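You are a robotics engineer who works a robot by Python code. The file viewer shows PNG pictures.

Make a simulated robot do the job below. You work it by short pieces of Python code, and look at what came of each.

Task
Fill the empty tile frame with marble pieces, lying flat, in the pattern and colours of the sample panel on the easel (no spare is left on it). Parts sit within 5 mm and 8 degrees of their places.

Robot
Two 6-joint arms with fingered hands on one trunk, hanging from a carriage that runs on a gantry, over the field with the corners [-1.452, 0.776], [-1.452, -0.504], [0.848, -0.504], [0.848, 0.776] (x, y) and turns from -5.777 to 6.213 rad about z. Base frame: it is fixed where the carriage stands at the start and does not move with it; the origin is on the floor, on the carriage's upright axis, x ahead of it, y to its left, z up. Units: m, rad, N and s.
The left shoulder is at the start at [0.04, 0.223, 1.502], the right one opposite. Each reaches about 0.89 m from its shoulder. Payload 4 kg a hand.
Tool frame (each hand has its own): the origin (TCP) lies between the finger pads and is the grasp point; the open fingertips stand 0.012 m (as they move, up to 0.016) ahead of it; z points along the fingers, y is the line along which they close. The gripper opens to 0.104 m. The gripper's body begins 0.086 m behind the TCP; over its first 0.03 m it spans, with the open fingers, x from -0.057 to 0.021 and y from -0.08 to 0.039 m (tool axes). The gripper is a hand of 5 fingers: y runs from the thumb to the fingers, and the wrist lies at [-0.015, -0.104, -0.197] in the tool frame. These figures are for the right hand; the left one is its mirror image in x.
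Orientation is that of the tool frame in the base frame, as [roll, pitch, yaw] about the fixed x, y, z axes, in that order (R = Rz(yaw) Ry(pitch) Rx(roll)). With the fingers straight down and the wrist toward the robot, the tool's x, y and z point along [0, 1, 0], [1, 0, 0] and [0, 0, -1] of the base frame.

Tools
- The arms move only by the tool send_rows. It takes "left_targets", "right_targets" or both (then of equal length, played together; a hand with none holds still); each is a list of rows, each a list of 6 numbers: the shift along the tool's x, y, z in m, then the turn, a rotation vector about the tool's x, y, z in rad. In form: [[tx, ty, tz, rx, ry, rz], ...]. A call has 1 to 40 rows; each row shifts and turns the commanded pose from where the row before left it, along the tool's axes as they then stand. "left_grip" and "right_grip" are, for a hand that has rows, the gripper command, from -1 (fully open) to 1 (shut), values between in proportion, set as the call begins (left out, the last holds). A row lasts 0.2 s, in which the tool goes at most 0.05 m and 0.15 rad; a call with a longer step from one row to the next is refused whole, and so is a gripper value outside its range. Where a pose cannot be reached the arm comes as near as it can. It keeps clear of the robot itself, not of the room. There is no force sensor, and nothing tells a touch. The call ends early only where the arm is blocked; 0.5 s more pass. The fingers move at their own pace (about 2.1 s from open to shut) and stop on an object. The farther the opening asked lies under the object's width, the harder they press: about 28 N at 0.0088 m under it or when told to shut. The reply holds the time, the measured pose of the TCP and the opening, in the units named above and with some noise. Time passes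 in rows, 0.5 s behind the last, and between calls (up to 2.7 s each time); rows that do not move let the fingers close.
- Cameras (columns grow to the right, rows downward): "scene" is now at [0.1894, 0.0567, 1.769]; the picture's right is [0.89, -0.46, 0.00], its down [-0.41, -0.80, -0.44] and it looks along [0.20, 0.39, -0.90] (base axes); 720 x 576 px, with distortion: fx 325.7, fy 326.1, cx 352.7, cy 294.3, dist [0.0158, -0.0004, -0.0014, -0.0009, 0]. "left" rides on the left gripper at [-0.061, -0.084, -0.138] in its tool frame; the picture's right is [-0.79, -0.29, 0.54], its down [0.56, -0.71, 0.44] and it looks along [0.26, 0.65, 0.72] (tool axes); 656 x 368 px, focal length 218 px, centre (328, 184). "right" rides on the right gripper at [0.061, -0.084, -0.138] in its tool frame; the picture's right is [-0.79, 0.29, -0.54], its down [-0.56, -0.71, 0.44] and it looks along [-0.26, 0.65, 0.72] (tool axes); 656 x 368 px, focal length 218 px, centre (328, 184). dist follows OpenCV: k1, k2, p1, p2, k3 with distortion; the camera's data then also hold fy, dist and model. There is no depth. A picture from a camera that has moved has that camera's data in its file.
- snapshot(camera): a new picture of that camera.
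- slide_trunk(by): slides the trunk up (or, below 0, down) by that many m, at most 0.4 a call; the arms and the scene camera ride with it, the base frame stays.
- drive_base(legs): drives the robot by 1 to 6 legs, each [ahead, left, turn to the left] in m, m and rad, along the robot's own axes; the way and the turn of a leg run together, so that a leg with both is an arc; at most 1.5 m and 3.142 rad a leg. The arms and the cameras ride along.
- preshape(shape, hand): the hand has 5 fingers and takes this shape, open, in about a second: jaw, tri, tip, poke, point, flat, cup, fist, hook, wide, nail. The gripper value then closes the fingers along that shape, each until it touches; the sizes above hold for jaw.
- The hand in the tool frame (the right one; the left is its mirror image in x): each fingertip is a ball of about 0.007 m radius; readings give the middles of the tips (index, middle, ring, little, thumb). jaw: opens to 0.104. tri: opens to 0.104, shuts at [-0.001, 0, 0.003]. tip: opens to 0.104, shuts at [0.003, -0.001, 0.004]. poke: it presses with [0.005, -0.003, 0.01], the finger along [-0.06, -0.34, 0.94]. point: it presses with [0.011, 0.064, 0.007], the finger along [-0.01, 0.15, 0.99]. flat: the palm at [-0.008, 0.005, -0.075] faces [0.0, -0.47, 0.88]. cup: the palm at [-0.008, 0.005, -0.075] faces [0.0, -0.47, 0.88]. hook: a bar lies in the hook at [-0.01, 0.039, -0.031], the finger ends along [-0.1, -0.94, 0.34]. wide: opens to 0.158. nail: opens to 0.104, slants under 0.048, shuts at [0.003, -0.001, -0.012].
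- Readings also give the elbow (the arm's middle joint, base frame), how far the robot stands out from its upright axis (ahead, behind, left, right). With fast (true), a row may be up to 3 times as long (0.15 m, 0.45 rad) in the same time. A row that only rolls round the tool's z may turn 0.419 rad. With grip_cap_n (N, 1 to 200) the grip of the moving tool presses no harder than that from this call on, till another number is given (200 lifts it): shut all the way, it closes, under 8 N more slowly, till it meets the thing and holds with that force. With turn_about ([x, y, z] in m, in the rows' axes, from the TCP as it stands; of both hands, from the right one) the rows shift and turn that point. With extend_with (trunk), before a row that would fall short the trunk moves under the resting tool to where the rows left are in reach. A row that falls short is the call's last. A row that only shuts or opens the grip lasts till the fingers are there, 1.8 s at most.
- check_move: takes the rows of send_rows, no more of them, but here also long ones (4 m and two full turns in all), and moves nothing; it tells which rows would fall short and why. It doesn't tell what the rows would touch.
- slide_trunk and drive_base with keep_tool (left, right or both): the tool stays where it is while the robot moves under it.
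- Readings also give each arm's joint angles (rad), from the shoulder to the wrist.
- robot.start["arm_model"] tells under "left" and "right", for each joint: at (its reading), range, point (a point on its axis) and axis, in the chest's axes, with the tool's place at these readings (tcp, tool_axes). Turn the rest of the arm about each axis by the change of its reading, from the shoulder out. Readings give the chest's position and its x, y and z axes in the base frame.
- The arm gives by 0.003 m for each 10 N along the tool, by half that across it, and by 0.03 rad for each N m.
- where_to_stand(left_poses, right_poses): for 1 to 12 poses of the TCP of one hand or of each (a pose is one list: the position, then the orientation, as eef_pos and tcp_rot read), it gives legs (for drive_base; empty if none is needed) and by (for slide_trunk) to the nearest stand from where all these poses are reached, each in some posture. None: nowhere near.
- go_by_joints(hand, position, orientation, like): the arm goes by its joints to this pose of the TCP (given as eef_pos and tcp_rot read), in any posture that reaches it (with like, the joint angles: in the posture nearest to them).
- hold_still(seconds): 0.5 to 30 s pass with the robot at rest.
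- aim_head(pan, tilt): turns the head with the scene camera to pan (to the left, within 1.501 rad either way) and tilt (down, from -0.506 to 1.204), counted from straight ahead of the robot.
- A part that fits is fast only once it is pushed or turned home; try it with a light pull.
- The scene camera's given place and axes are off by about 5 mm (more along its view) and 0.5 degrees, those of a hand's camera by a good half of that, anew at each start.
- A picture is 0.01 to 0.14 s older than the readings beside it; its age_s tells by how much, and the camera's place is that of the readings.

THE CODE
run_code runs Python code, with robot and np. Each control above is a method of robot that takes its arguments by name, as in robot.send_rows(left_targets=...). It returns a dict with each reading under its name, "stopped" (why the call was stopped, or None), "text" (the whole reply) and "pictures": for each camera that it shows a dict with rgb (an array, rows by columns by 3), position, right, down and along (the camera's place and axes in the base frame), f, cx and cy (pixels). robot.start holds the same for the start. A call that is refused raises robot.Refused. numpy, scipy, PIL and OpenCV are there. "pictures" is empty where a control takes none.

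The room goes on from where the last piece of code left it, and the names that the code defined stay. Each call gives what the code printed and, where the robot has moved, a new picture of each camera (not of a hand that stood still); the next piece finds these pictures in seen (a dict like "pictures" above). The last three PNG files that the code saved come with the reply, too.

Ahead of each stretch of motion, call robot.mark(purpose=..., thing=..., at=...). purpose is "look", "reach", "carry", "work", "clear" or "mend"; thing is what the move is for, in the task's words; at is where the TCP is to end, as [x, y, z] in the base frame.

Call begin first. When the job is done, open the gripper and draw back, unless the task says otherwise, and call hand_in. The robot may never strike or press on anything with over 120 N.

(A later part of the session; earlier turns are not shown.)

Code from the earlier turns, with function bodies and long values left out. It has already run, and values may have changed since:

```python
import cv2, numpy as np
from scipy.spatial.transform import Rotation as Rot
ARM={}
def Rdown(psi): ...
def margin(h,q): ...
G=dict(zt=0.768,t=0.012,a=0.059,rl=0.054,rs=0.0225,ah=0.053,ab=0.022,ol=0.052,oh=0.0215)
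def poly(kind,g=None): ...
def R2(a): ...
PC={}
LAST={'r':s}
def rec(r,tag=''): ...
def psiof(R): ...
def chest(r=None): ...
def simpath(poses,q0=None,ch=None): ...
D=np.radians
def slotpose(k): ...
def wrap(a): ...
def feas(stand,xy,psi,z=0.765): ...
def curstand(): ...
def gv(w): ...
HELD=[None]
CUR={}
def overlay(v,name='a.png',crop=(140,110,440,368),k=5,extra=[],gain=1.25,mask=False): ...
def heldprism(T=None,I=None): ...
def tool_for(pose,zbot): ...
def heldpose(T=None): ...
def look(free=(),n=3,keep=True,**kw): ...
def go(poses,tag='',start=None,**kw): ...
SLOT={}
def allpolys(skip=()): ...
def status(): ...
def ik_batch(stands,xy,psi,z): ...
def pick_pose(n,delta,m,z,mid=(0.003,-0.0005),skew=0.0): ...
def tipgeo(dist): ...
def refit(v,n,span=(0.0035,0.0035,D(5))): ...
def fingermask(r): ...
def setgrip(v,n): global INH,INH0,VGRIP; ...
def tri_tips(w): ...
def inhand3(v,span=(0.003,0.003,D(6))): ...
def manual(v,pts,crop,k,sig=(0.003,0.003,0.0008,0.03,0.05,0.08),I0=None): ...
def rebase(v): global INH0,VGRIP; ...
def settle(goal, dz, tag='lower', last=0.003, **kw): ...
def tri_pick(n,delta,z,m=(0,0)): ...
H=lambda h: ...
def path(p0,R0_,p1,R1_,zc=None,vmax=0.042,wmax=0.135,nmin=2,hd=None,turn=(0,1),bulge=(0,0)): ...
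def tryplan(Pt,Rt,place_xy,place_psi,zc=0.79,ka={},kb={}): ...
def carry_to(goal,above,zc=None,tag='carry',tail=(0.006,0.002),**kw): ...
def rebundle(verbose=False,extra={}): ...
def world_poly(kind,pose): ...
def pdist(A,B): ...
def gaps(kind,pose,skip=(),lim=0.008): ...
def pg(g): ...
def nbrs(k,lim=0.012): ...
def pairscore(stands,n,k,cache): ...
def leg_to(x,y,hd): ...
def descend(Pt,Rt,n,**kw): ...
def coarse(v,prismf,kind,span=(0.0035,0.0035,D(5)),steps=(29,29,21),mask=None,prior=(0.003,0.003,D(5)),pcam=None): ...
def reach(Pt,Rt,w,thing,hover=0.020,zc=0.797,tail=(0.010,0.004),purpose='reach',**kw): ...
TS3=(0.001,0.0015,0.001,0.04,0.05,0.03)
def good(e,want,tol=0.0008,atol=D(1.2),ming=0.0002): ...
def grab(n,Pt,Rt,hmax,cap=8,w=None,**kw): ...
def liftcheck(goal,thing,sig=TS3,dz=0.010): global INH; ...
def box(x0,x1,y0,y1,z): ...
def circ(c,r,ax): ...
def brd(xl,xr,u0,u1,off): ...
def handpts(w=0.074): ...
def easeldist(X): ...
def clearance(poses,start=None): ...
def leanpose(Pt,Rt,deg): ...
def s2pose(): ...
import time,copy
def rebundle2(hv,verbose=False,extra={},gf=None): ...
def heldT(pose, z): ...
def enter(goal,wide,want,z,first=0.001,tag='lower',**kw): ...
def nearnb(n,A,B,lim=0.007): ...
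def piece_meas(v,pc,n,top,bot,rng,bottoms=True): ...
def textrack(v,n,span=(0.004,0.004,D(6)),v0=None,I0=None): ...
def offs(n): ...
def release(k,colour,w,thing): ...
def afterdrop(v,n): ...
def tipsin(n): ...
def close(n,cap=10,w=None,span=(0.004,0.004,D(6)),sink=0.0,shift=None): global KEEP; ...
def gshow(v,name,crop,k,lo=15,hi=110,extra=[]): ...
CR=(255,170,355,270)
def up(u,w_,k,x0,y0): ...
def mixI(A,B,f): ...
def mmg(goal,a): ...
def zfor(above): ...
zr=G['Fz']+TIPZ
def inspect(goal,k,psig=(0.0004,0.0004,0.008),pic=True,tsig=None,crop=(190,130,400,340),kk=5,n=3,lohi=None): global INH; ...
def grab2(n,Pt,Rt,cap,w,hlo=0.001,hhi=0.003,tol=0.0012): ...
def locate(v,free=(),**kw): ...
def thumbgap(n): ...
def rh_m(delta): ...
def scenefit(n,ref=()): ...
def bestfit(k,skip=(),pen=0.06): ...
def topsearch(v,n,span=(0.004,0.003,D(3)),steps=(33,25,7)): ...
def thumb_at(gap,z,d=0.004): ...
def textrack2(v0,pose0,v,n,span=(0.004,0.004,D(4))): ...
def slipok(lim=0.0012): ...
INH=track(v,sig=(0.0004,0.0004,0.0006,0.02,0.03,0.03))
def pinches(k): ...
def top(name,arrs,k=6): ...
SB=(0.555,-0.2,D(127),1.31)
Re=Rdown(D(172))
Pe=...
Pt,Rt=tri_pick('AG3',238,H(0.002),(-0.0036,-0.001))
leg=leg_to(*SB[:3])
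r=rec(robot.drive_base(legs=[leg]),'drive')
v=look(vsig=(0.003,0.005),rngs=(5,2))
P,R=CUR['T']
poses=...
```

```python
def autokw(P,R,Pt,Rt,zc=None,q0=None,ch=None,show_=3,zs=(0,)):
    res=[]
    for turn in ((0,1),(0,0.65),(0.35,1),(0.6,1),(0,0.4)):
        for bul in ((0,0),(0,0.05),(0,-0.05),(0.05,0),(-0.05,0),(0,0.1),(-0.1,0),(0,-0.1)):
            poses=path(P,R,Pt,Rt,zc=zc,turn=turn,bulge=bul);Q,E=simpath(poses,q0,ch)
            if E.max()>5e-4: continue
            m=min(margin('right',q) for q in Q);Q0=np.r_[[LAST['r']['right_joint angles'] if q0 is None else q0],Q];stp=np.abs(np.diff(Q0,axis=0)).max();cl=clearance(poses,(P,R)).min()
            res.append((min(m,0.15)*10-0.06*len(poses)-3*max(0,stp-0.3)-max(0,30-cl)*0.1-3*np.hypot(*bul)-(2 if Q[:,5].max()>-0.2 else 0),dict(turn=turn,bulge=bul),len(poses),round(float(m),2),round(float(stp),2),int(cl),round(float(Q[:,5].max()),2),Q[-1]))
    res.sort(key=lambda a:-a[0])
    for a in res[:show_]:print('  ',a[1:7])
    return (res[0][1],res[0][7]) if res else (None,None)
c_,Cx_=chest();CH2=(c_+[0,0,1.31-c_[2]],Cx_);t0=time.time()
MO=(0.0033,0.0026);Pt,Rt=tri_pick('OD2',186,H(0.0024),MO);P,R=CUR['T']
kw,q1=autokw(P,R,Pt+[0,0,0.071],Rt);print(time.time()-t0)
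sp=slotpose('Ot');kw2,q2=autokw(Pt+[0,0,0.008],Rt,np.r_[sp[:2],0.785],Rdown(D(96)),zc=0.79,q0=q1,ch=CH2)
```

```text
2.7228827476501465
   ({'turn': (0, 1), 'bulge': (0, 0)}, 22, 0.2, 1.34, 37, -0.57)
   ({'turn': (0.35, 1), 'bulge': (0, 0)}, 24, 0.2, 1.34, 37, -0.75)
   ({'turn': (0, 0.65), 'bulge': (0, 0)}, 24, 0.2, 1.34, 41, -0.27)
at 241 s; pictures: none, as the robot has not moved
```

```python
print(LAST['r']['right_joint angles']);cs=curstand();SB=(cs[0],cs[1],cs[2],1.31)
for nm,xy,ps_,z in [('OD2',PC['OD2'],240,0.778),('OD2',PC['OD2'],240,0.758),('AG3',PC['AG3'],54,0.778),('S7',PC['S7'],228,0.778),('S6',PC['S6'],234,0.778),('Ot',slotpose('Ot'),96,0.78),('Or',slotpose('Or'),6,0.77),('OD3',PC['OD3'],90,0.778),('S5',PC['S5'],93,0.778)]:
    m,q=feas(SB,xy,D(ps_),z);print(nm,round(m,2),np.round(q,2))
poses=path(P,R,Pt+[0,0,0.071],Rt);Q,E=simpath(poses);print(np.round(np.c_[Q,E*1000],2))
```

```text
[-1.005, 1.351, 0.0, 1.477, 2.632, -0.67, -2.231]
OD2 0.2 [ 0.1   0.93  0.    0.88  1.34 -1.8  -2.57]
OD2 0.22 [ 0.2   0.86  0.    0.71  1.21 -1.79 -2.67]
AG3 0.47 [ 0.34  0.8   0.    0.5   0.32 -0.62  0.84]
S7 0.3 [-0.56  1.18  0.    0.93  1.98 -1.47 -2.7 ]
S6 0.46 [-0.69  1.27  0.    1.44  1.97 -1.24 -2.36]
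Ot 0.35 [-0.17  0.16  0.    1.79 -0.21 -1.08  0.65]
Or 0.08 [-0.23 -0.11  0.    1.78 -0.68 -1.85  2.  ]
OD3 0.77 [-0.38  1.06  0.    1.04  1.19 -0.35  0.19]
S5 0.59 [-0.56  1.02  0.    1.38  0.51 -0.38  0.9 ]
[[-1.06  1.41  0.    1.48  2.76 -0.66 -2.3   0.  ]
 [-1.15  1.54  0.    1.46  2.86 -0.66 -2.49 58.81]
 [-1.09  1.51  0.    1.45  2.83 -0.73 -2.39  0.01]
 [-0.91  1.41  0.    1.42  2.49 -0.87 -2.23  0.01]
 [-0.72  1.3   0.    1.37  2.23 -1.05 -2.17  0.  ]
 [-0.53  1.21  0.    1.29  2.02 -1.25 -2.18  0.  ]
 [-0.35  1.12  0.    1.19  1.83 -1.45 -2.24  0.  ]
 [-0.16  1.03  0.    1.08  1.64 -1.62 -2.35  0.  ]
 [ 0.03  0.95  0.    0.93  1.43 -1.76 -2.5   0.01]
 [ 0.13  0.92  0.    0.84  1.32 -1.81 -2.58  0.  ]]
at 241 s; pictures: none, as the robot has not moved
```

```python
def slope(P,R,Pt,Rt,nrow,zpow=1.5):
    hd=curstand()[2];a0=hd+wrap(psiof(R)-hd);a1=hd+wrap(psiof(Rt)-hd);out=[];w_=np.ones(nrow);w_[0]=0.55;w_[-1]=0.45
    t0=Rot.from_matrix(Rdown(a0).T@R).as_rotvec()
    for f in np.cumsum(w_)/w_.sum(): out.append((np.r_[P[:2]+(Pt-P)[:2]*f,P[2]+(Pt[2]-P[2])*f**zpow],Rdown(a0+(a1-a0)*f)@Rot.from_rotvec(t0*(1-f)).as_matrix()))
    out[-1]=(Pt,Rt);return out
n='OD2';dzt=curstand()[3]-1.31
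poses=slope(P,R,Pt+[0,0,0.022+dzt],Rt,8);Q,E=simpath(poses);print([round(float(margin('right',q)),2) for q in Q],E.max())
kw2,q2=autokw(Pt+[0,0,0.008],Rt,np.r_[sp[:2],0.785],Rdown(D(96)),zc=0.79,q0=feas(SB,PC[n],D(240),0.766)[1],ch=CH2)
robot.mark(purpose='reach',thing='dark obtuse triangle for the far rim',at=[*map(float,Pt)])
r=go(poses,'reach',right_grip=gv(0.036));print(r['right_eef_pos'])
r=rec(robot.slide_trunk(by=float(-dzt)),'slide');print(r['stopped'],r['clock'],curstand(),r['right_eef_pos'],r['left_eef_pos'])
v=look([n],vsig=(0.002,0.003),rngs=(5,2));overlay(v,crop=(190,130,400,340),k=5,gain=1.8)
```

```text
[0.22, 0.36, 0.51, 0.67, 0.55, 0.39, 0.25, 0.2] 5.282490773742189e-06
   ({'turn': (0, 1), 'bulge': (0, 0)}, 22, 0.2, 0.3, 37, -0.57)
   ({'turn': (0.35, 1), 'bulge': (0, 0)}, 24, 0.2, 0.22, 37, -0.75)
   ({'turn': (0, 1), 'bulge': (-0.05, 0)}, 22, 0.2, 0.23, 37, -0.76)
reach rows 8 t 243.6 aim [926.45 350.99 831.53] psi -120.39 w 0.0364 
[0.9271, 0.349, 0.8315]
None 244.8 (np.float64(0.5515), np.float64(-0.2052), np.float64(2.200217521230735), np.float64(1.3101)) [0.9277, 0.3496, 0.7811] [-0.0466, -0.2028, 0.8443]
 view corr [-0.2 -0.   0.7  1.2 -0.3 -1.1] edges 16 med px 0.06
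   OD2 moved mm/deg [ 1.09 -1.65 -0.65] sd [0.6  0.59 0.5 ] edges 2
 tool [926.49 349.55 780.33] psi -120.13 tilt [ 3.9 -0. ]
at 245 s; pictures: scene, right, left, a.png
```

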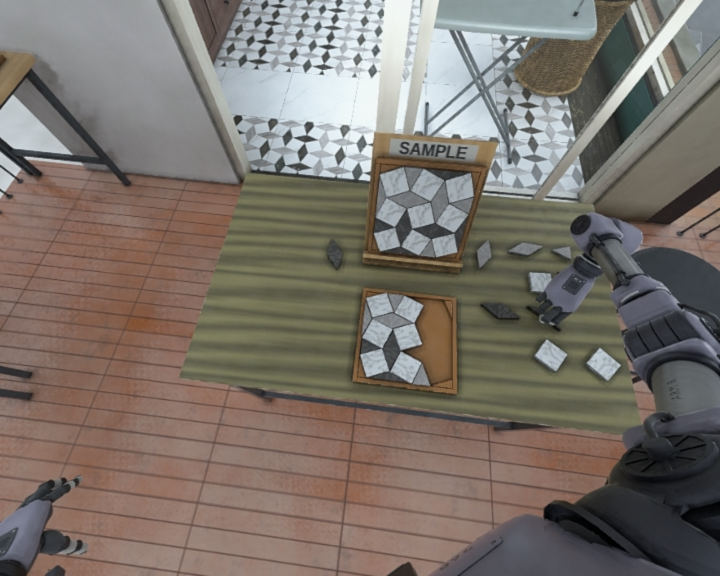

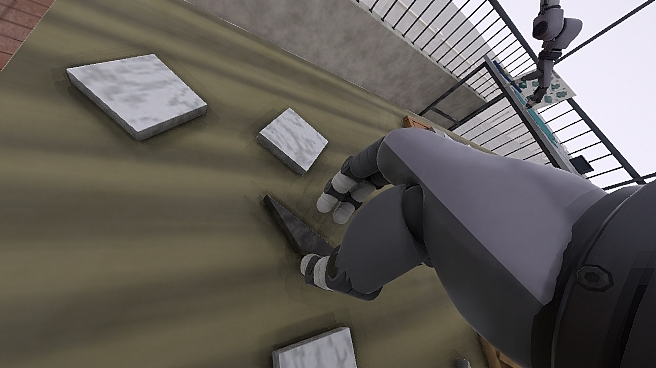

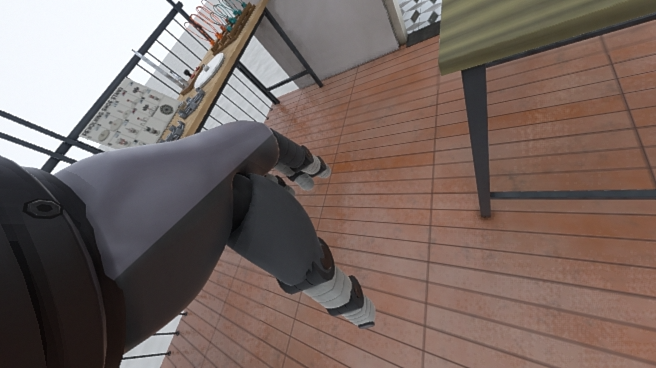

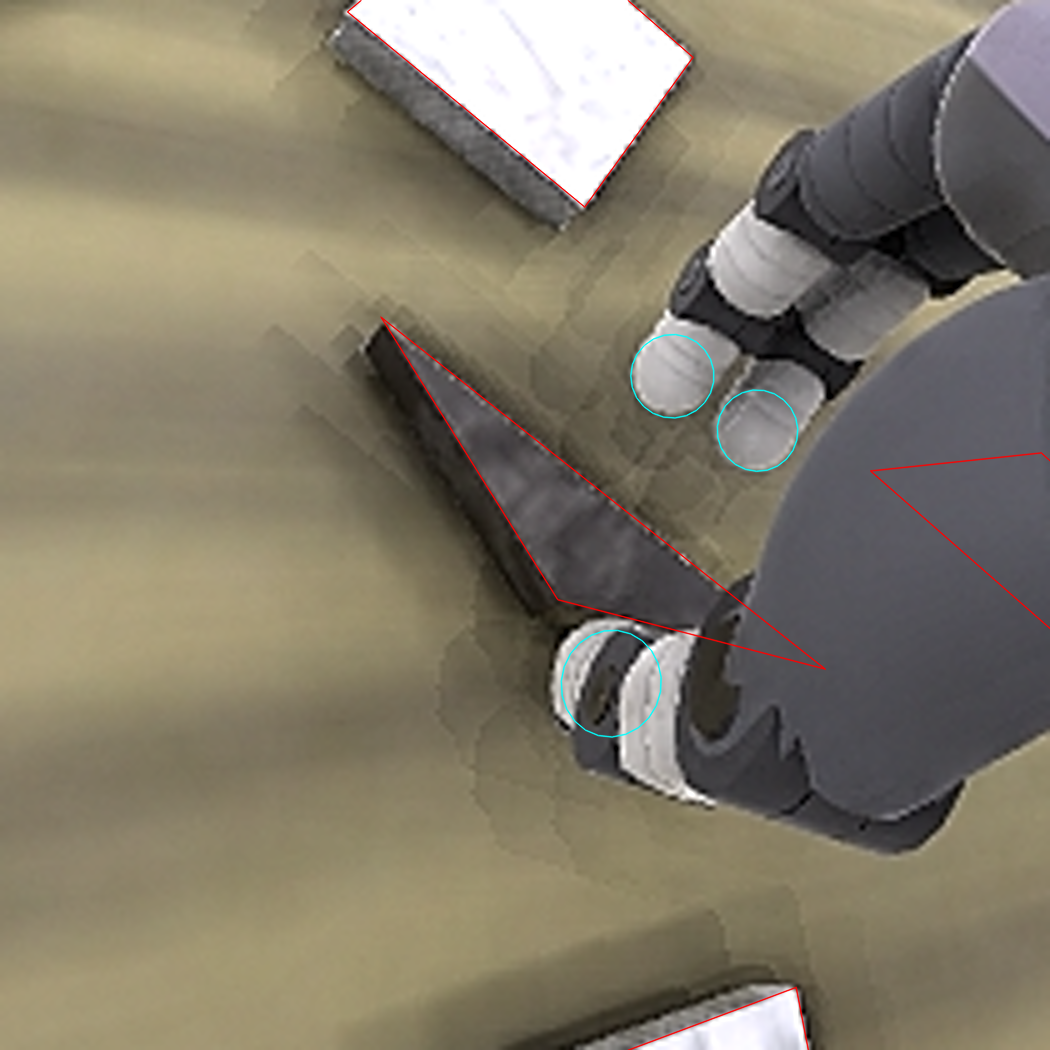

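```python
MO=(0.0033,0.0024);Pt,Rt=tri_pick(n,186,H(0.0020),MO)
v=grab2(n,Pt,Rt,6,0.012,hlo=0.0011,hhi=0.0025,tol=0.0012)
if HELD[0] and INH['p'][2]<0.0026:
    goal=slotpose('Ot');v=liftcheck(goal,'dark obtuse triangle for the far rim',sig=TS3,dz=0.008);print(slipok())
gshow(v,'a.png',CR,10,10,100,extra=list(heldprism()));bestfit('Ot')
```

```text
down rows 3 t 245.9 aim [927.74 349.22 758.13] psi -121.03 w 0.0364 
 view corr [-0.1  0.2  0.1  0.3  0.3 -1.2] edges 26 med px 0.11
   OD2 moved mm/deg [0.02 0.01 0.02] sd [0.24 0.28 0.26] edges 1
 tool [927.43 348.76 757.05] psi -121.16 tilt [-6.5 -1.2]
 off aim [-0.31 -0.46 -1.08] tips over table 0.9
 tips [[-20.7, -8.5, 9.5], [-23.9, 10.0, 8.6], [28.5, 4.9, 9.5]]
close 247.6 0.0156 [[0.0073, 0.016, 0.004], [-0.0101, 0.014, 0.0035], [-0.0004, -0.0158, 0.0021]]
 view corr [-0.2  0.1  0.1  0.3  0.1 -1.1] edges 28 med px 0.18
 tool [927.61 348.74 757.16] psi -121.18 tilt [-5.1 -1.7]
  coarse OD2 [-0.29  0.   -0.6 ] score 6.3 3
 view corr [-0.1  0.2  0.1  1.   0.  -1.3] edges 27 med px 0.09
   OD2 moved mm/deg [ 0.11 -0.26  0.05] sd [0.44 0.56 0.6 ] edges 2
 in hand [1.63 2.89 0.69] yaw -83.58
 pushed by [-0.18 -0.26 -0.55] tips [[-12.4, -7.1, 8.7], [-12.4, 10.4, 9.3], [18.3, 4.1, 10.5]]
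lift rows 2 t 248.3 aim [927.57 348.71 765.14] psi -121.15 w 0.0162 
[[0.0073, 0.016, 0.004], [-0.0101, 0.014, 0.0035], [-0.0004, -0.0158, 0.0021]]
 view corr [ 0.3  0.2 -0.1 -0.2  1.7  0.3] edges 26 med px 0.14
 tool [927.62 348.53 766.35] psi -121.15 tilt [-4.  -0.1]
 slip [ 0.14  0.14  0.1   0.44 -0.04 -0.61] sd [0.24 0.39 0.61 1.76 1.25 0.78] rms 0.23 n 482 px shift [-0.2  -0.08]
True
 best pose in Ot [ 2.15 -1.15 -0.  ] {'At': 7.4, 'TM': 2.7, 'rim': 2.6, 'fill': 3.7}
at 248 s; pictures: scene, right, a.png
```

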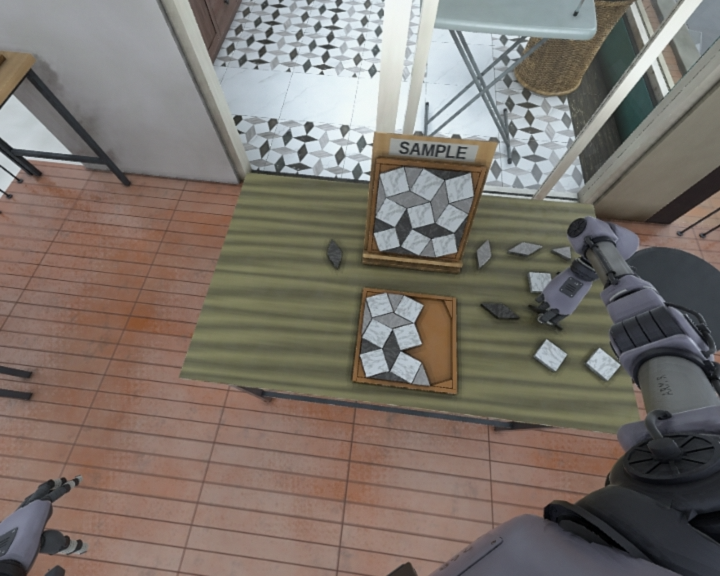

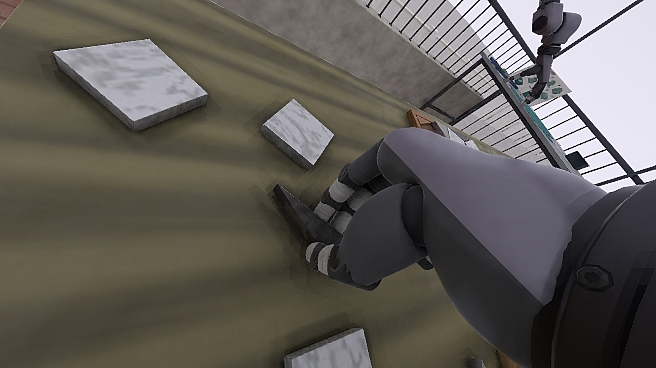

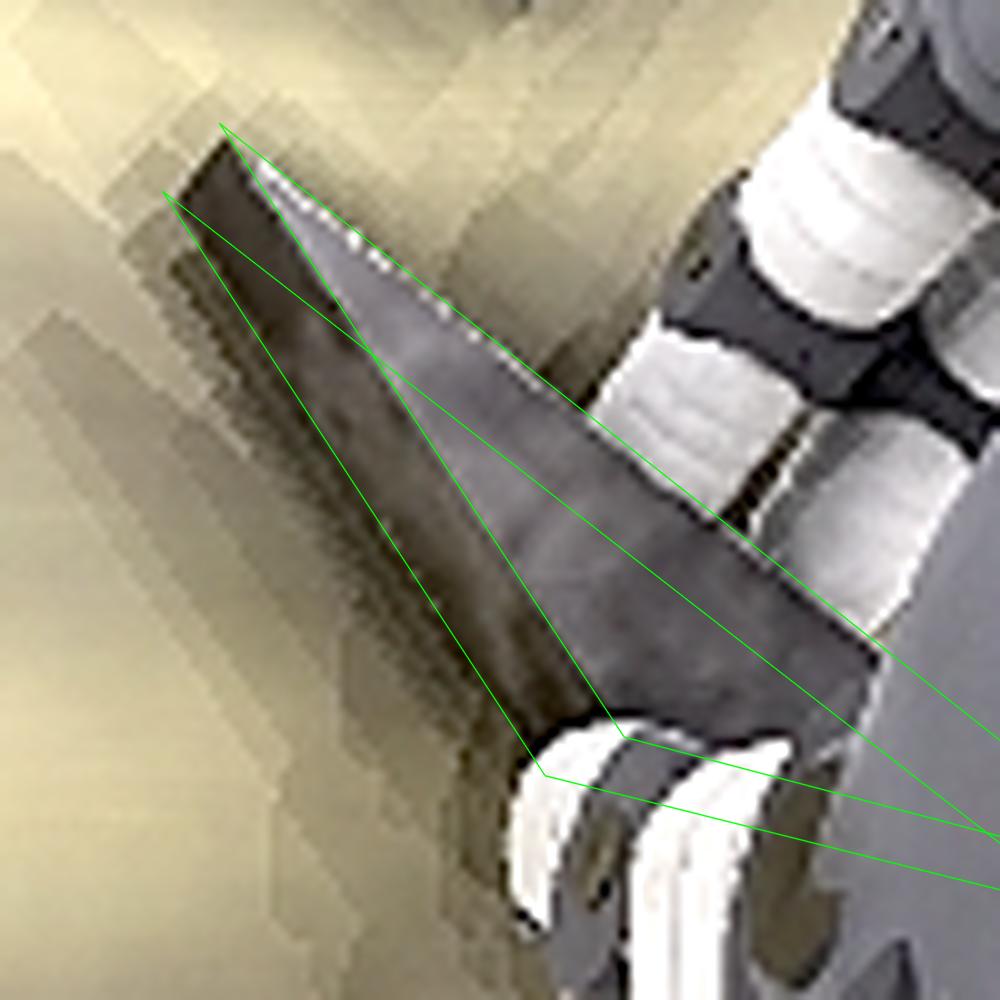

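```python
import inspect as _ins
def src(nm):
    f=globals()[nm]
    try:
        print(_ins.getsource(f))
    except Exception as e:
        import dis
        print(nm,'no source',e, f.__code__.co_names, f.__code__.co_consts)
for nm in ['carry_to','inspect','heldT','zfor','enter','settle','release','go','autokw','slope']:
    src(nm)
```

```text
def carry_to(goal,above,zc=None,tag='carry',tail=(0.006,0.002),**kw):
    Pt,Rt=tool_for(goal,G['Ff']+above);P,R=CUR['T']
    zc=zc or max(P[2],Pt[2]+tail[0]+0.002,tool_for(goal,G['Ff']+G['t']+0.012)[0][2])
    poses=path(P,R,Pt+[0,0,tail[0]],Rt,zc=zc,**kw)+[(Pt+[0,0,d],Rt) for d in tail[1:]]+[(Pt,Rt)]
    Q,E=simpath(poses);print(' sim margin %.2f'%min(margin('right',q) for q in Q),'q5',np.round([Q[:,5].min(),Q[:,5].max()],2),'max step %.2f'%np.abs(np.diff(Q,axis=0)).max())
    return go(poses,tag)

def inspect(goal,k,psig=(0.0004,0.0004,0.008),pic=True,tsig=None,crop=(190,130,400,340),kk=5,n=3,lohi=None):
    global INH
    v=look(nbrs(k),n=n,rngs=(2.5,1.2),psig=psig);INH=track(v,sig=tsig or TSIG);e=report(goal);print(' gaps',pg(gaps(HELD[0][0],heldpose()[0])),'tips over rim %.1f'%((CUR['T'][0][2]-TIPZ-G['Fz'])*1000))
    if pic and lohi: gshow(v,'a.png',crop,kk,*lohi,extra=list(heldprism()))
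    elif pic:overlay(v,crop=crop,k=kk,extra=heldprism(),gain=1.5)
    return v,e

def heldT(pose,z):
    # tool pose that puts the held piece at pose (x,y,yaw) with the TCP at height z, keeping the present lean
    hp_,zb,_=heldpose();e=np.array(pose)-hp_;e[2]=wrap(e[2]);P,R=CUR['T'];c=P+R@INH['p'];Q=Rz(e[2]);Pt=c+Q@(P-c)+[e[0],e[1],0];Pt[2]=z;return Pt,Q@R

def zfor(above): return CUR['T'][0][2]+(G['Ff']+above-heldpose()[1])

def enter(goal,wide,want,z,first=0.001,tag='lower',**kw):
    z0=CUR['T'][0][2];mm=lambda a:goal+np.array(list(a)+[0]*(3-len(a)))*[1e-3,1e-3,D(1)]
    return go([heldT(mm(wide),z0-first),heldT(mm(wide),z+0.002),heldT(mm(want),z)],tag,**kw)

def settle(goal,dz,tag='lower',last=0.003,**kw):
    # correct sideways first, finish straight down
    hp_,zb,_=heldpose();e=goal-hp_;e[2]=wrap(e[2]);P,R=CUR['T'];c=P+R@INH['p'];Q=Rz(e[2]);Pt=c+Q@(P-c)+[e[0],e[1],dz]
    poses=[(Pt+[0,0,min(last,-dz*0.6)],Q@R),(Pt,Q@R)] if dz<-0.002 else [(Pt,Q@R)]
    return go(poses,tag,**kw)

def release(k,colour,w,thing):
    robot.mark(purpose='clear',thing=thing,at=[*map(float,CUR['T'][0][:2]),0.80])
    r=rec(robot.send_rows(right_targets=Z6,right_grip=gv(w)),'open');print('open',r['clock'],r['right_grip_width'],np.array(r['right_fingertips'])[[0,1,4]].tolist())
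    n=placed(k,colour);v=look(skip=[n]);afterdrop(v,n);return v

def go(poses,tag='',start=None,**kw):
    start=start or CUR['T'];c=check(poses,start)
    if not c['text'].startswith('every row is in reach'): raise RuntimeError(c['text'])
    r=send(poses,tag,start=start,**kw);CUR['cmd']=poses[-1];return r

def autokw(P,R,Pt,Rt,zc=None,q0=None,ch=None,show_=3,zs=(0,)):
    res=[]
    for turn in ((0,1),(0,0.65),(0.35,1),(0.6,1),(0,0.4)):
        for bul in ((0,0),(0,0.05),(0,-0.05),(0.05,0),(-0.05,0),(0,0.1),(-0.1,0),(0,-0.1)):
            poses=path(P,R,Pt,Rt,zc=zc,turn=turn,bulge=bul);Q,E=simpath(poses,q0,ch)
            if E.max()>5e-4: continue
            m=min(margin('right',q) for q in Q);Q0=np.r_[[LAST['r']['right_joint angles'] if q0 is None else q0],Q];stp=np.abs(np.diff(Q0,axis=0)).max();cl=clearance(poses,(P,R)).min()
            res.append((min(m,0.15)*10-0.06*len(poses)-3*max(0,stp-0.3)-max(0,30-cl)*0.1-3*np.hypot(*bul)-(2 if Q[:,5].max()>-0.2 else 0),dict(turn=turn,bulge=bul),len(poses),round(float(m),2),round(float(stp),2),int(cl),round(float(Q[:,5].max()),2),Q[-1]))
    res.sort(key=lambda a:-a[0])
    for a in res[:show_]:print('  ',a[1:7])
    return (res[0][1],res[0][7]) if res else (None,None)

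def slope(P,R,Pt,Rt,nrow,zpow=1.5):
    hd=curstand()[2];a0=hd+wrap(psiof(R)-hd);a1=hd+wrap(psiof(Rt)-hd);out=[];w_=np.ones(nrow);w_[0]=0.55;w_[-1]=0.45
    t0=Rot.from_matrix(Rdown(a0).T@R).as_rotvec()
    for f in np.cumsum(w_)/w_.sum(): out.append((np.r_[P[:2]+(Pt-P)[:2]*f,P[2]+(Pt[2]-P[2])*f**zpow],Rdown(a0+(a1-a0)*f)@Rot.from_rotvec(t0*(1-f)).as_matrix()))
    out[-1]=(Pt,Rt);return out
at 248 s; pictures: none, as the robot has not moved
```

```python
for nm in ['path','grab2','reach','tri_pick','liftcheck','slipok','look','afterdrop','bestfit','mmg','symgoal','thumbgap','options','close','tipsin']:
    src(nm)
gg=goal+[0.002,-0.0003,0]
Pt,Rt=tool_for(gg,G['Ff']+0.016);P,R=CUR['T']
print(Pt,np.degrees(psiof(Rt)),np.degrees(psiof(R)))
kw,qe=autokw(P,R,Pt+[0,0,0.006],Rt,zc=max(P[2],Pt[2]+0.008,tool_for(gg,G['Ff']+G['t']+0.012)[0][2]),show_=6)
```

```text
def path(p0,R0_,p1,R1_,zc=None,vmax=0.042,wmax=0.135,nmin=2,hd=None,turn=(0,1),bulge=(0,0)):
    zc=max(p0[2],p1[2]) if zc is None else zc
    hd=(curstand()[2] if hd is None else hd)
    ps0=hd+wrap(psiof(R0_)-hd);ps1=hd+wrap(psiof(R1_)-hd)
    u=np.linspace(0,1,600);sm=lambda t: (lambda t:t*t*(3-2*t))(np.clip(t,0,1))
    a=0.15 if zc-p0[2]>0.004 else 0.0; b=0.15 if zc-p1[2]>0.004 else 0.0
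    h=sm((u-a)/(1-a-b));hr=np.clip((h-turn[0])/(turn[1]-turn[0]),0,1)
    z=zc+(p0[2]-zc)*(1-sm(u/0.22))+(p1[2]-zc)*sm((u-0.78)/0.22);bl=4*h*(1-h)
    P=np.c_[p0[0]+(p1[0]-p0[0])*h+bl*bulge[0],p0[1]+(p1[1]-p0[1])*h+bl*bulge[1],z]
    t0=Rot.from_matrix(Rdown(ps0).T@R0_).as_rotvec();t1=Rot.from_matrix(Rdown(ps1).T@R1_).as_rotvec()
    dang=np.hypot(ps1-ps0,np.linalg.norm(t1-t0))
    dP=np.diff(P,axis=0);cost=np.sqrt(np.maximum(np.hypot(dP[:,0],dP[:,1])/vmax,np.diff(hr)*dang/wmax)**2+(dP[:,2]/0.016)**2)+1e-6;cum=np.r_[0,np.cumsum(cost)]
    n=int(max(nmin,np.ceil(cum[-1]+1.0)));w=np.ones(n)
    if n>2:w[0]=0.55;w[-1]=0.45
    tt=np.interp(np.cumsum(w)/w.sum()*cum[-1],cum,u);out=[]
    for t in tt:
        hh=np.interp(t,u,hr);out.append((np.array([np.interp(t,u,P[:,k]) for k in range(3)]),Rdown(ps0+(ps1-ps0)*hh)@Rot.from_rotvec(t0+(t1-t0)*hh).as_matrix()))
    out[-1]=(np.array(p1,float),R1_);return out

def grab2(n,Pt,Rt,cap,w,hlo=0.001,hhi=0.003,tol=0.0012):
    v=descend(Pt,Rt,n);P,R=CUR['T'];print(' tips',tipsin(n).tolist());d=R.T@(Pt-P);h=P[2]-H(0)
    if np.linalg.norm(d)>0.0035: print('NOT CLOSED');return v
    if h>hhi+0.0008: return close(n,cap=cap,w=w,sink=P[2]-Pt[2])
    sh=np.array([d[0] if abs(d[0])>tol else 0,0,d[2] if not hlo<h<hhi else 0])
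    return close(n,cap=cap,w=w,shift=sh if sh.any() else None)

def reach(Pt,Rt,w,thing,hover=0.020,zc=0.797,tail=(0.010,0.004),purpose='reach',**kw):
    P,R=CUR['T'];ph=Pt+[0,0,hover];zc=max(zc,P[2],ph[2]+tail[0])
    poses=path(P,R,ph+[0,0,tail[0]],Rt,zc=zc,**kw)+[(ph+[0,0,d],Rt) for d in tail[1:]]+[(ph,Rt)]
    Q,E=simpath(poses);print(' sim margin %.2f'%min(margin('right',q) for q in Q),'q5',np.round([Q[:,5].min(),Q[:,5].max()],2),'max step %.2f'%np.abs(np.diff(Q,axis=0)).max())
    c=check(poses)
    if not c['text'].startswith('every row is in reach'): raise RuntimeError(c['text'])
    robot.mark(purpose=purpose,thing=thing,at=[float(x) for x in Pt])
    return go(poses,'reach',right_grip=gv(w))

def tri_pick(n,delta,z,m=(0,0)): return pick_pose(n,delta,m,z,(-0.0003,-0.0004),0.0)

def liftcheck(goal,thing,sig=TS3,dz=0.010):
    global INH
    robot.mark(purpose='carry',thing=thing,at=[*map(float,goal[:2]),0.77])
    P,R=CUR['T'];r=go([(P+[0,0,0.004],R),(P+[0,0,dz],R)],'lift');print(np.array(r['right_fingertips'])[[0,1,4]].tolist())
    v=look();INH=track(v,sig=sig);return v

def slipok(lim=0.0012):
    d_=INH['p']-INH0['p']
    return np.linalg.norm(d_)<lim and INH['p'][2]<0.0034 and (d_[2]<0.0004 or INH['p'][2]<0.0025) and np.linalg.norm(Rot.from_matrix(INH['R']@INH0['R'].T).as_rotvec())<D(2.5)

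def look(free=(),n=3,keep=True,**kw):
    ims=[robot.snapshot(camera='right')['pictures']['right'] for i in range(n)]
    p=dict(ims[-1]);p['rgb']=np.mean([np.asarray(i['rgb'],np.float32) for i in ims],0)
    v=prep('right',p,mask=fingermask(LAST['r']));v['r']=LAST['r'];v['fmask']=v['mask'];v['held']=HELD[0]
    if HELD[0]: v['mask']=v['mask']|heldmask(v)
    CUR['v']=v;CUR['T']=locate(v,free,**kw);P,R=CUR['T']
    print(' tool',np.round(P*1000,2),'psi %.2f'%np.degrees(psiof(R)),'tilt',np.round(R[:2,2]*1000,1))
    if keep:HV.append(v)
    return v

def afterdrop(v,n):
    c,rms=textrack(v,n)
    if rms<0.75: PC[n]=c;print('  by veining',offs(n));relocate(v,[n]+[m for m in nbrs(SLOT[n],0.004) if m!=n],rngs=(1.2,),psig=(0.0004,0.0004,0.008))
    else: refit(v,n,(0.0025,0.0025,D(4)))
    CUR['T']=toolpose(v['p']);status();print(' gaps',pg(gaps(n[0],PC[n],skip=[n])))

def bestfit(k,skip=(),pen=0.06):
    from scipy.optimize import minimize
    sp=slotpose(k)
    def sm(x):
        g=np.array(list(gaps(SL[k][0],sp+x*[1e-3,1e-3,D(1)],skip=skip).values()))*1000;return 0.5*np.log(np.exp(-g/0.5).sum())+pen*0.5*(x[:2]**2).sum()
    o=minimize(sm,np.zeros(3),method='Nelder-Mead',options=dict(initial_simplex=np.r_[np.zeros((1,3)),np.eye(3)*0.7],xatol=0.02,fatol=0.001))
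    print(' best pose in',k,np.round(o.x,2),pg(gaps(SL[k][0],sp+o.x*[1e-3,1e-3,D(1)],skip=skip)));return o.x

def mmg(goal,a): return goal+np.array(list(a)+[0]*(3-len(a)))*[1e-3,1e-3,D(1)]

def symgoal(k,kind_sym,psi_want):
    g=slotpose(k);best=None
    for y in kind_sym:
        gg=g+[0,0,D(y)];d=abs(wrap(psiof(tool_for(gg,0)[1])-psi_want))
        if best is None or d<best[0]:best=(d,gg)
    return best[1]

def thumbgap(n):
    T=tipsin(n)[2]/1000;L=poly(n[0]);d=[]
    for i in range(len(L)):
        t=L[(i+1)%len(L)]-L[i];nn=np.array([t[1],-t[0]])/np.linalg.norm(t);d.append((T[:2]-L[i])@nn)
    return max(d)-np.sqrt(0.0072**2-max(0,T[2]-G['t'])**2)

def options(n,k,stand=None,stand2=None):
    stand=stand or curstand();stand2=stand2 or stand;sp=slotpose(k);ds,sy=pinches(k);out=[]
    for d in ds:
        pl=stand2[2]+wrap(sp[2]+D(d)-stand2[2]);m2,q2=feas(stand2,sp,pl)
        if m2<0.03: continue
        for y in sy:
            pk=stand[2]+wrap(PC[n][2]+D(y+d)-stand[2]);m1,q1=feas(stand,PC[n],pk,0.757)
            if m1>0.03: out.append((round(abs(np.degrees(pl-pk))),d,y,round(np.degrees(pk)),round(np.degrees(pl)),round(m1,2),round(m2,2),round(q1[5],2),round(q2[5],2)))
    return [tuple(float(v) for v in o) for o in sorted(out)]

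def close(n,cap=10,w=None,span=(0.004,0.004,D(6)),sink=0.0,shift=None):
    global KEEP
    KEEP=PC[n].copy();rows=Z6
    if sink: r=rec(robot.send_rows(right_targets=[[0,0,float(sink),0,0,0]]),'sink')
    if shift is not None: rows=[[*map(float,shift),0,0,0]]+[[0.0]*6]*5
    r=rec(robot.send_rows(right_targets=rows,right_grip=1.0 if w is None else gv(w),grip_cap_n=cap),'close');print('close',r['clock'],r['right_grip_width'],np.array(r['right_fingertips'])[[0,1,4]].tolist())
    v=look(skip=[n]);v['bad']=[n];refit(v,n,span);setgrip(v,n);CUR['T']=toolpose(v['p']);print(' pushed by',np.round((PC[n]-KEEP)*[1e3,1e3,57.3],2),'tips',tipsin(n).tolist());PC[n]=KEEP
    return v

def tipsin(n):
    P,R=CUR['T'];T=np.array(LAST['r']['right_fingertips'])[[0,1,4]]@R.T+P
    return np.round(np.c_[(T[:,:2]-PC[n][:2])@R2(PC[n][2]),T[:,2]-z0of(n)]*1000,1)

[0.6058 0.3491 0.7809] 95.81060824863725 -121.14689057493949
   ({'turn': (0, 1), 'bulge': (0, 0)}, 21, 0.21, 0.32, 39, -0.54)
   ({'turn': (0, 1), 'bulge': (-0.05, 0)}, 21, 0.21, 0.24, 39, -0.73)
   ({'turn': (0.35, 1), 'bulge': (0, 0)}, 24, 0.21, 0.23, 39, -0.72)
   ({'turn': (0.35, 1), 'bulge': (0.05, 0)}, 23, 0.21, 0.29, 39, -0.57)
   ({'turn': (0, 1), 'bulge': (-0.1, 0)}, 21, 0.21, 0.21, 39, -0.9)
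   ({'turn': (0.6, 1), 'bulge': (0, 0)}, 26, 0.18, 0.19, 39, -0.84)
at 248 s; pictures: none, as the robot has not moved
```

```python
r=carry_to(gg,0.016,bulge=(-0.05,0));print(r['clock'],r['stopped'],r['right_grip_width'])
v,e=inspect(goal,'Ot',tsig=TS3)
gshow(v,'b.png',CR,10,10,90,extra=list(heldprism()))
```

```text
sim margin 0.21 q5 [-1.8  -0.73] max step 0.24
carry rows 23 t 253.2 aim [605.83 349.07 780.92] psi 95.81 w 0.0165 
253.2 None 0.0165
 view corr [ 0.3  0.7 -0.2 -0.8  0.7 -0.5] edges 35 med px 0.15
   AG_At moved mm/deg [-0.   -0.15  0.05] sd [0.1  0.1  0.23] edges 3
   SW_TM moved mm/deg [-0.02  0.06 -0.03] sd [0.09 0.08 0.17] edges 4
 tool [606.11 350.27 781.82] psi 95.38 tilt [0.9 8.5]
 slip [ 0.16 -0.51  0.3  -0.35 -0.8  -0.18] sd [0.31 0.49 0.78 2.06 1.86 1.08] rms 0.38 n 446 px shift [-0.7   0.66]
 held piece off goal mm/deg [ 2.33  0.26 -0.85] above floor 16.7 tilt deg [-0.64 -0.63]
 gaps {'TM': 4.7, 'rim': 0.5, 'fill': 3.2} tips over rim 11.9
at 253 s; pictures: scene, right, a.png, b.png
```

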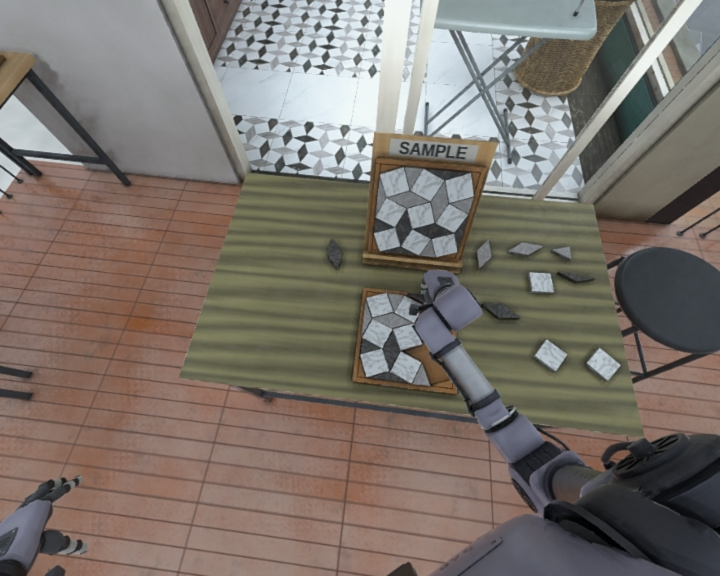

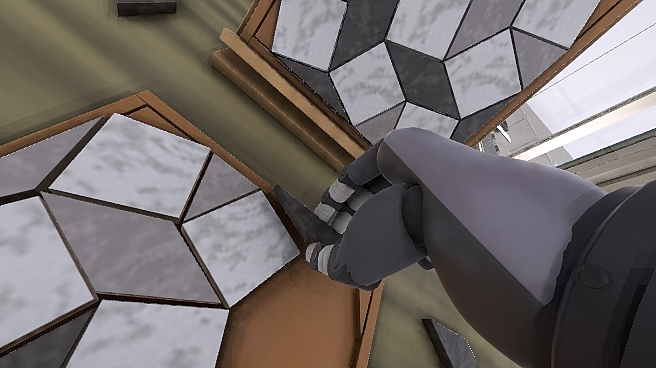

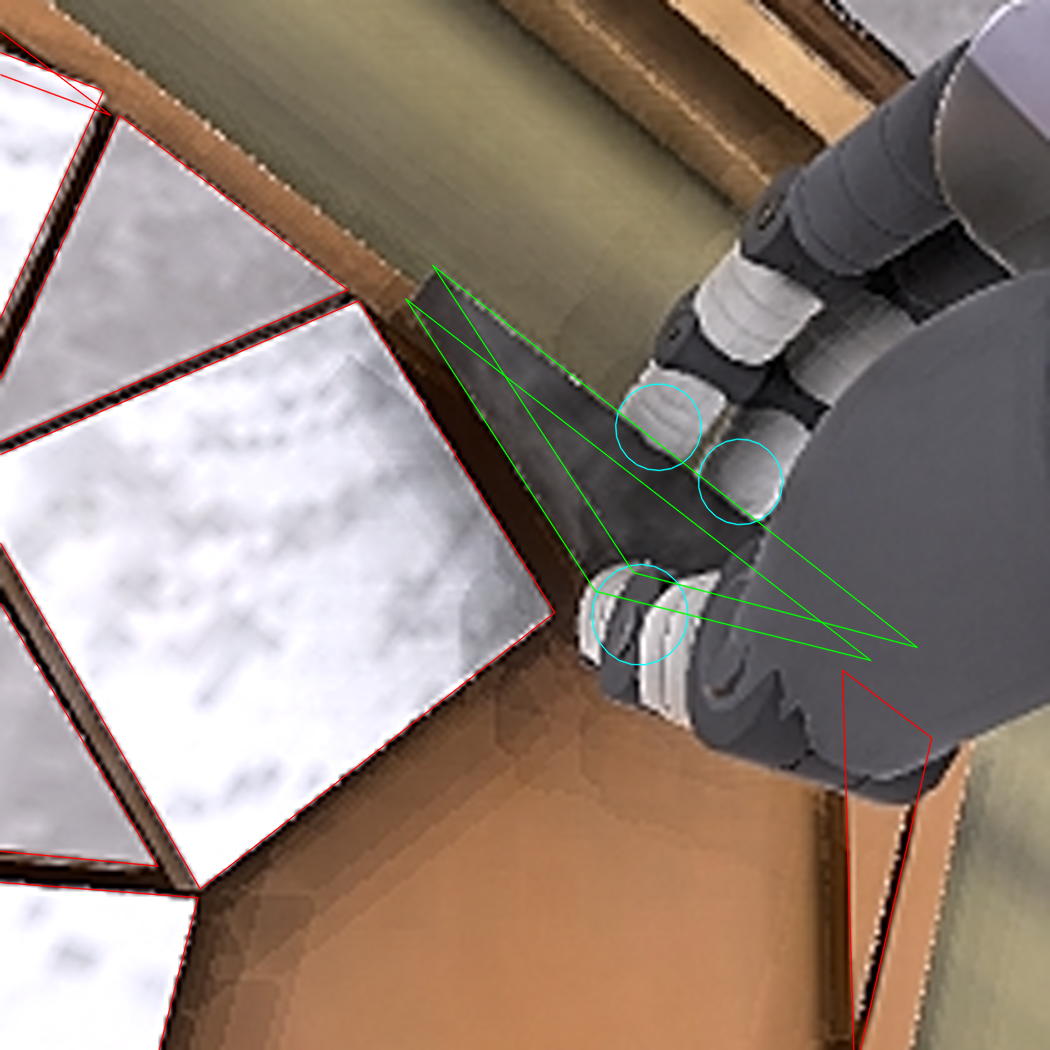

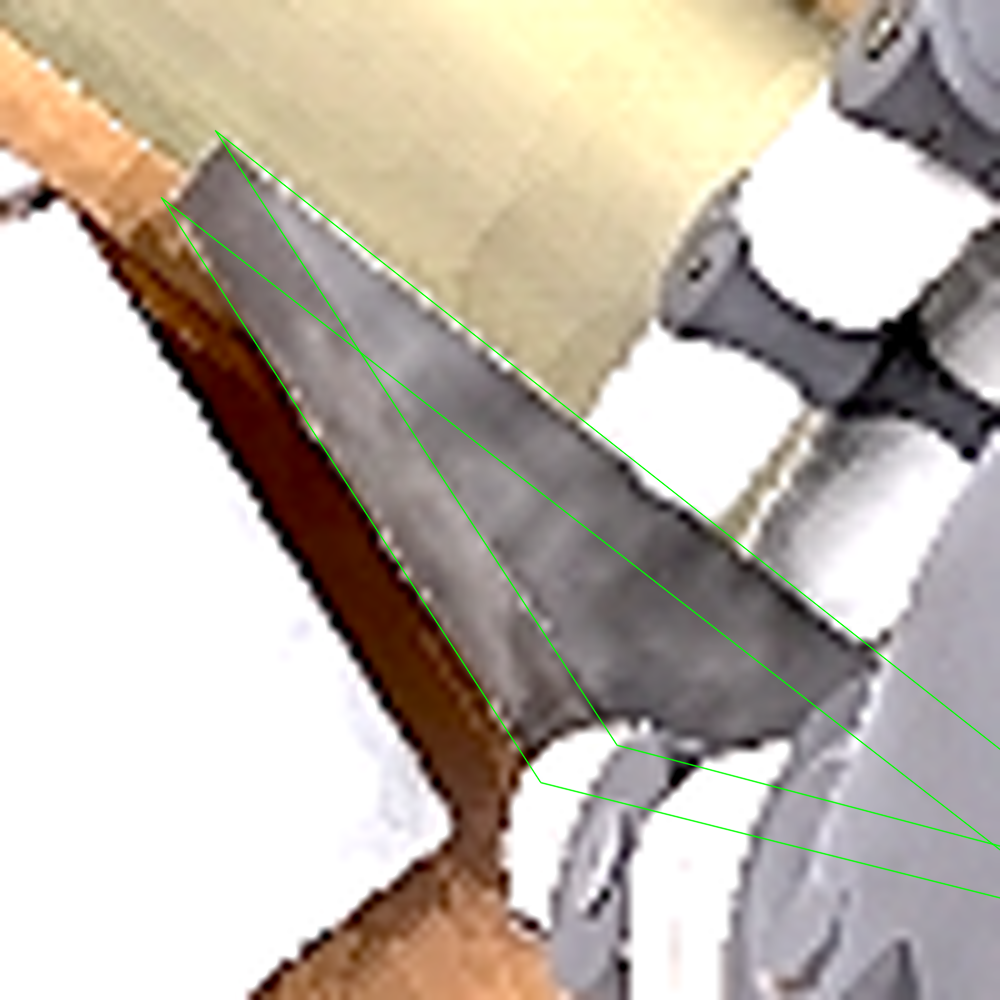

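```python
def tipclear(Pt,Rt,tips=None,names=None):
    tips=np.array(LAST['r']['right_fingertips'])[[0,1,4]] if tips is None else np.array(tips)
    out=[]
    for T in tips@Rt.T+Pt:
        best=(9,None)
        for n in SLOT:
            if n not in PC: continue
            L=poly(n[0])@R2(PC[n][2]).T+PC[n][:2]
            d=[];ins=True
            for i in range(len(L)):
                a,b=L[i],L[(i+1)%len(L)];t=b-a;s=np.clip((T[:2]-a)@t/(t@t),0,1);d.append(np.linalg.norm(T[:2]-a-s*t))
                if (T[:2]-a)@np.array([t[1],-t[0]])>0: ins=False
            dh=0 if ins else min(d);dz=max(0,T[2]-G['Ff']-G['t']);dd=np.hypot(dh,dz)
            if dd<best[0]:best=(dd,n)
        out.append((best[1],round(float(best[0])*1000-7.5,1)))
    return out
for off in [(0.5,-0.5),(1,-0.5),(1.5,-0.6),(2,-1)]:
    Pt,Rt=heldT(mmg(goal,off),zr+0.0005)
    tp=np.array(LAST['r']['right_fingertips'])[[0,1,4]];to=tp+np.array([[0,0.0065,0],[0,0.0065,0],[0,-0.0065,0]])
    print(off,pg(gaps('O',mmg(goal,off))),tipclear(Pt,Rt),tipclear(Pt,Rt,to))
print(zr,CUR['T'][0][2],zfor(0),heldpose())
print(SLOT.keys())
```

```text
(0.5, -0.5) {'At': 5.9, 'TM': 2.5, 'rim': 2.0, 'fill': 4.9} [('SW_TM', 17.0), ('SW_TM', 25.1), ('SW_TM', -0.9)] [('SW_TM', 22.6), ('SW_TM', 30.7), ('SW_TM', 1.5)]
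(1, -0.5) {'At': 6.4, 'TM': 2.7, 'rim': 2.0, 'fill': 4.5} [('SW_TM', 17.2), ('SW_TM', 25.3), ('SW_TM', -0.5)] [('SW_TM', 22.8), ('SW_TM', 30.9), ('SW_TM', 2.0)]
(1.5, -0.6) {'At': 6.9, 'TM': 2.8, 'rim': 2.1, 'fill': 4.1} [('SW_TM', 17.3), ('SW_TM', 25.4), ('SW_TM', -0.1)] [('SW_TM', 22.9), ('SW_TM', 31.0), ('SW_TM', 2.4)]
(2, -1) {'At': 7.3, 'TM': 2.7, 'rim': 2.5, 'fill': 3.7} [('SW_TM', 17.1), ('SW_TM', 25.2), ('SW_TM', 0.4)] [('SW_TM', 22.8), ('SW_TM', 30.8), ('SW_TM', 3.0)]
0.7698734233440976 0.7818223570043916 0.765144323362239 (array([ 0.6041,  0.3525, -1.5858]), np.float64(0.7688434769608002), array([-0.0112, -0.011 ]))
dict_keys(['SW_C', 'AG_Ab', 'SW_BM', 'AG_At', 'AD_Al', 'SW_TM', 'SW_ML', 'OD_Ob', 'OG_Ol', 'SW_TL', 'RG_Rtl', 'SW_BL', 'RD_Rbl'])
at 253 s; pictures: none, as the robot has not moved
```

```python
r=go([heldT(mmg(goal,(1.8,-0.5)),zfor(0.0135)),heldT(mmg(goal,(1.8,-0.4)),zfor(0.009)),heldT(mmg(goal,(1.7,-0.3)),zr+0.0007)],'lower');print(r['clock'],r['right_grip_width'])
v,e=inspect(goal,'Ot',tsig=TS3,pic=False)
gshow(v,'b.png',CR,10,10,110,extra=list(heldprism()))
```

```text
lower rows 3 t 254.3 aim [605.51 349.74 770.57] psi 96.24 w 0.0166 
254.3 0.0166
 view corr [-0.2 -1.2 -0.   0.7  0.7  0.3] edges 31 med px 0.13
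   AG_At moved mm/deg [-0.02 -0.    0.07] sd [0.1  0.1  0.22] edges 3
   SW_TM moved mm/deg [0.02 0.08 0.02] sd [0.09 0.09 0.17] edges 3
 tool [606.07 350.79 770.61] psi 96.47 tilt [ 0.2 10.7]
 slip [ 0.18 -0.43  0.25 -0.11 -0.78 -0.3 ] sd [0.3  0.49 0.76 2.07 1.81 1.07] rms 0.37 n 446 px shift [-0.66  0.58]
 held piece off goal mm/deg [2.23 0.82 0.35] above floor 5.5 tilt deg [-0.61 -0.53]
 gaps {'At': 7.8, 'TM': 4.1, 'rim': 0.4, 'fill': 2.9} tips over rim 0.7
at 254 s; pictures: scene, right, b.png
```

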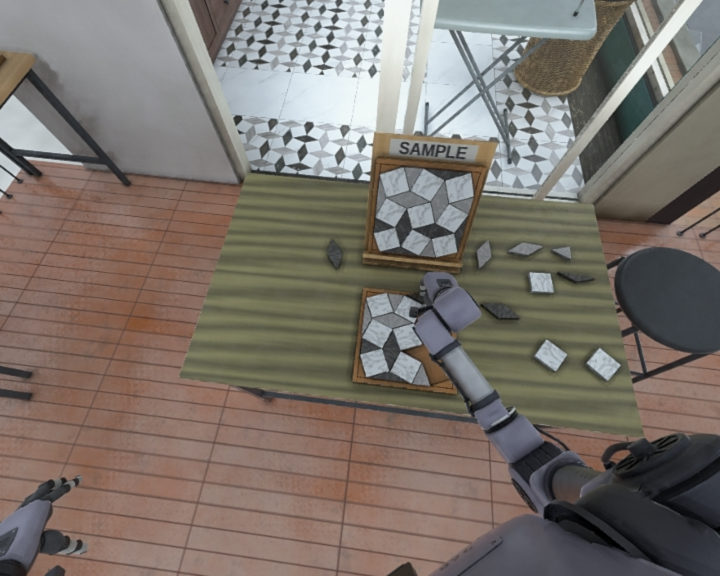

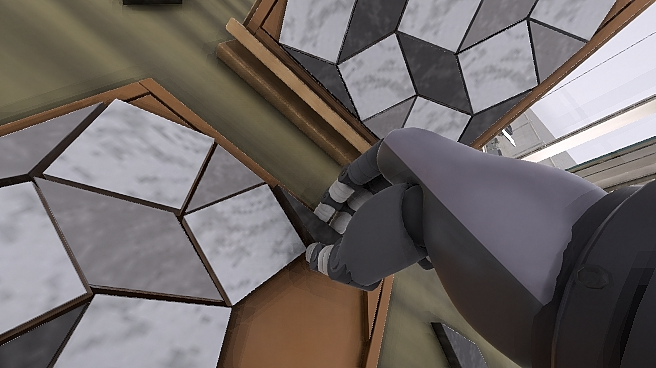

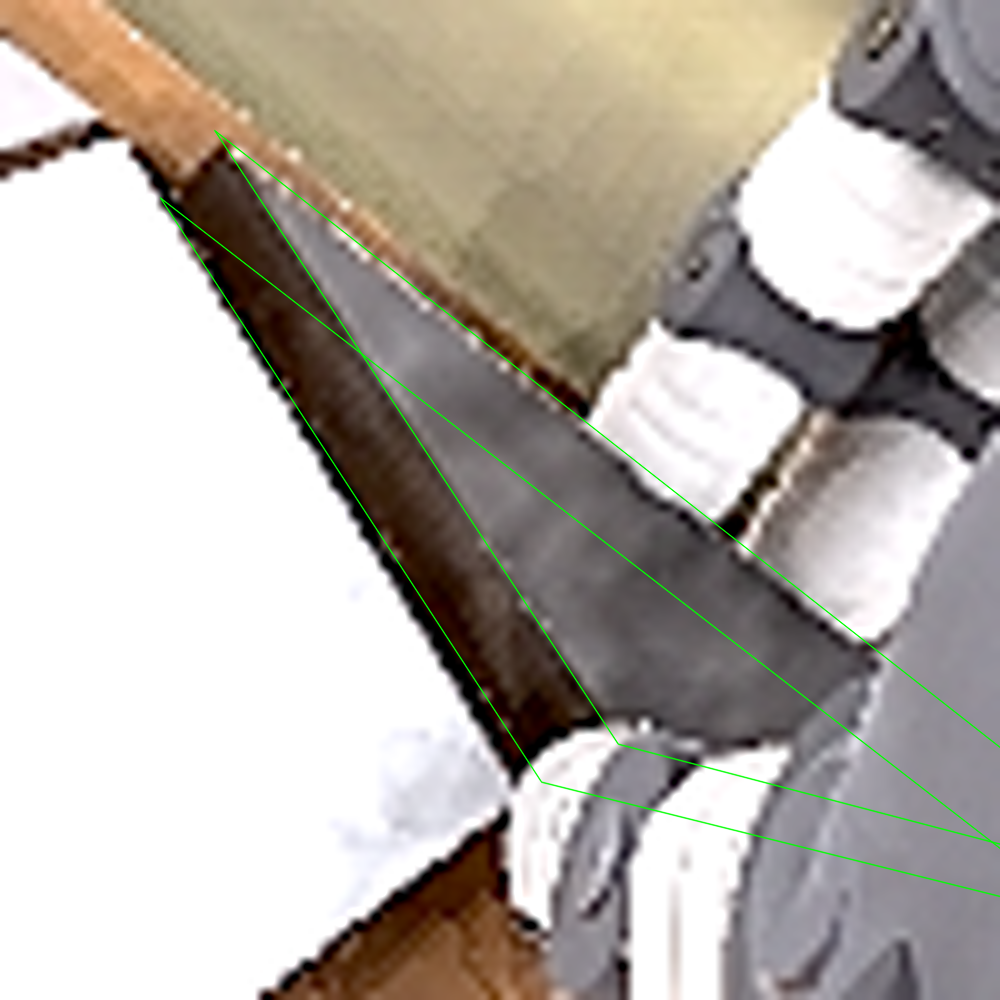

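```python
r=go([heldT(mmg(goal,(1.7,0.15,0.1)),CUR['T'][0][2]-0.0001)],'adjust');print(r['clock'],r['right_grip_width'])
v,e=inspect(goal,'Ot',tsig=TS3,pic=False)
```

```text
adjust rows 1 t 254.7 aim [605.53 350.11 770.51] psi 96.22 w 0.0166 
254.7 0.0166
 view corr [-0.1 -0.7 -0.1  0.8  0.7 -0. ] edges 31 med px 0.14
   AG_At moved mm/deg [0.02 0.03 0.02] sd [0.1  0.1  0.22] edges 3
   SW_TM moved mm/deg [0.02 0.03 0.02] sd [0.09 0.09 0.17] edges 3
 tool [606.18 350.05 770.61] psi 96.45 tilt [0.  9.9]
 slip [ 0.17 -0.47  0.24 -0.14 -0.79 -0.32] sd [0.3  0.47 0.76 2.04 1.76 1.05] rms 0.38 n 445 px shift [-0.66  0.63]
 held piece off goal mm/deg [2.36 0.04 0.35] above floor 5.5 tilt deg [-0.6  -0.52]
 gaps {'At': 7.7, 'TM': 3.4, 'rim': 1.1, 'fill': 2.9} tips over rim 0.7
at 255 s; pictures: scene
```

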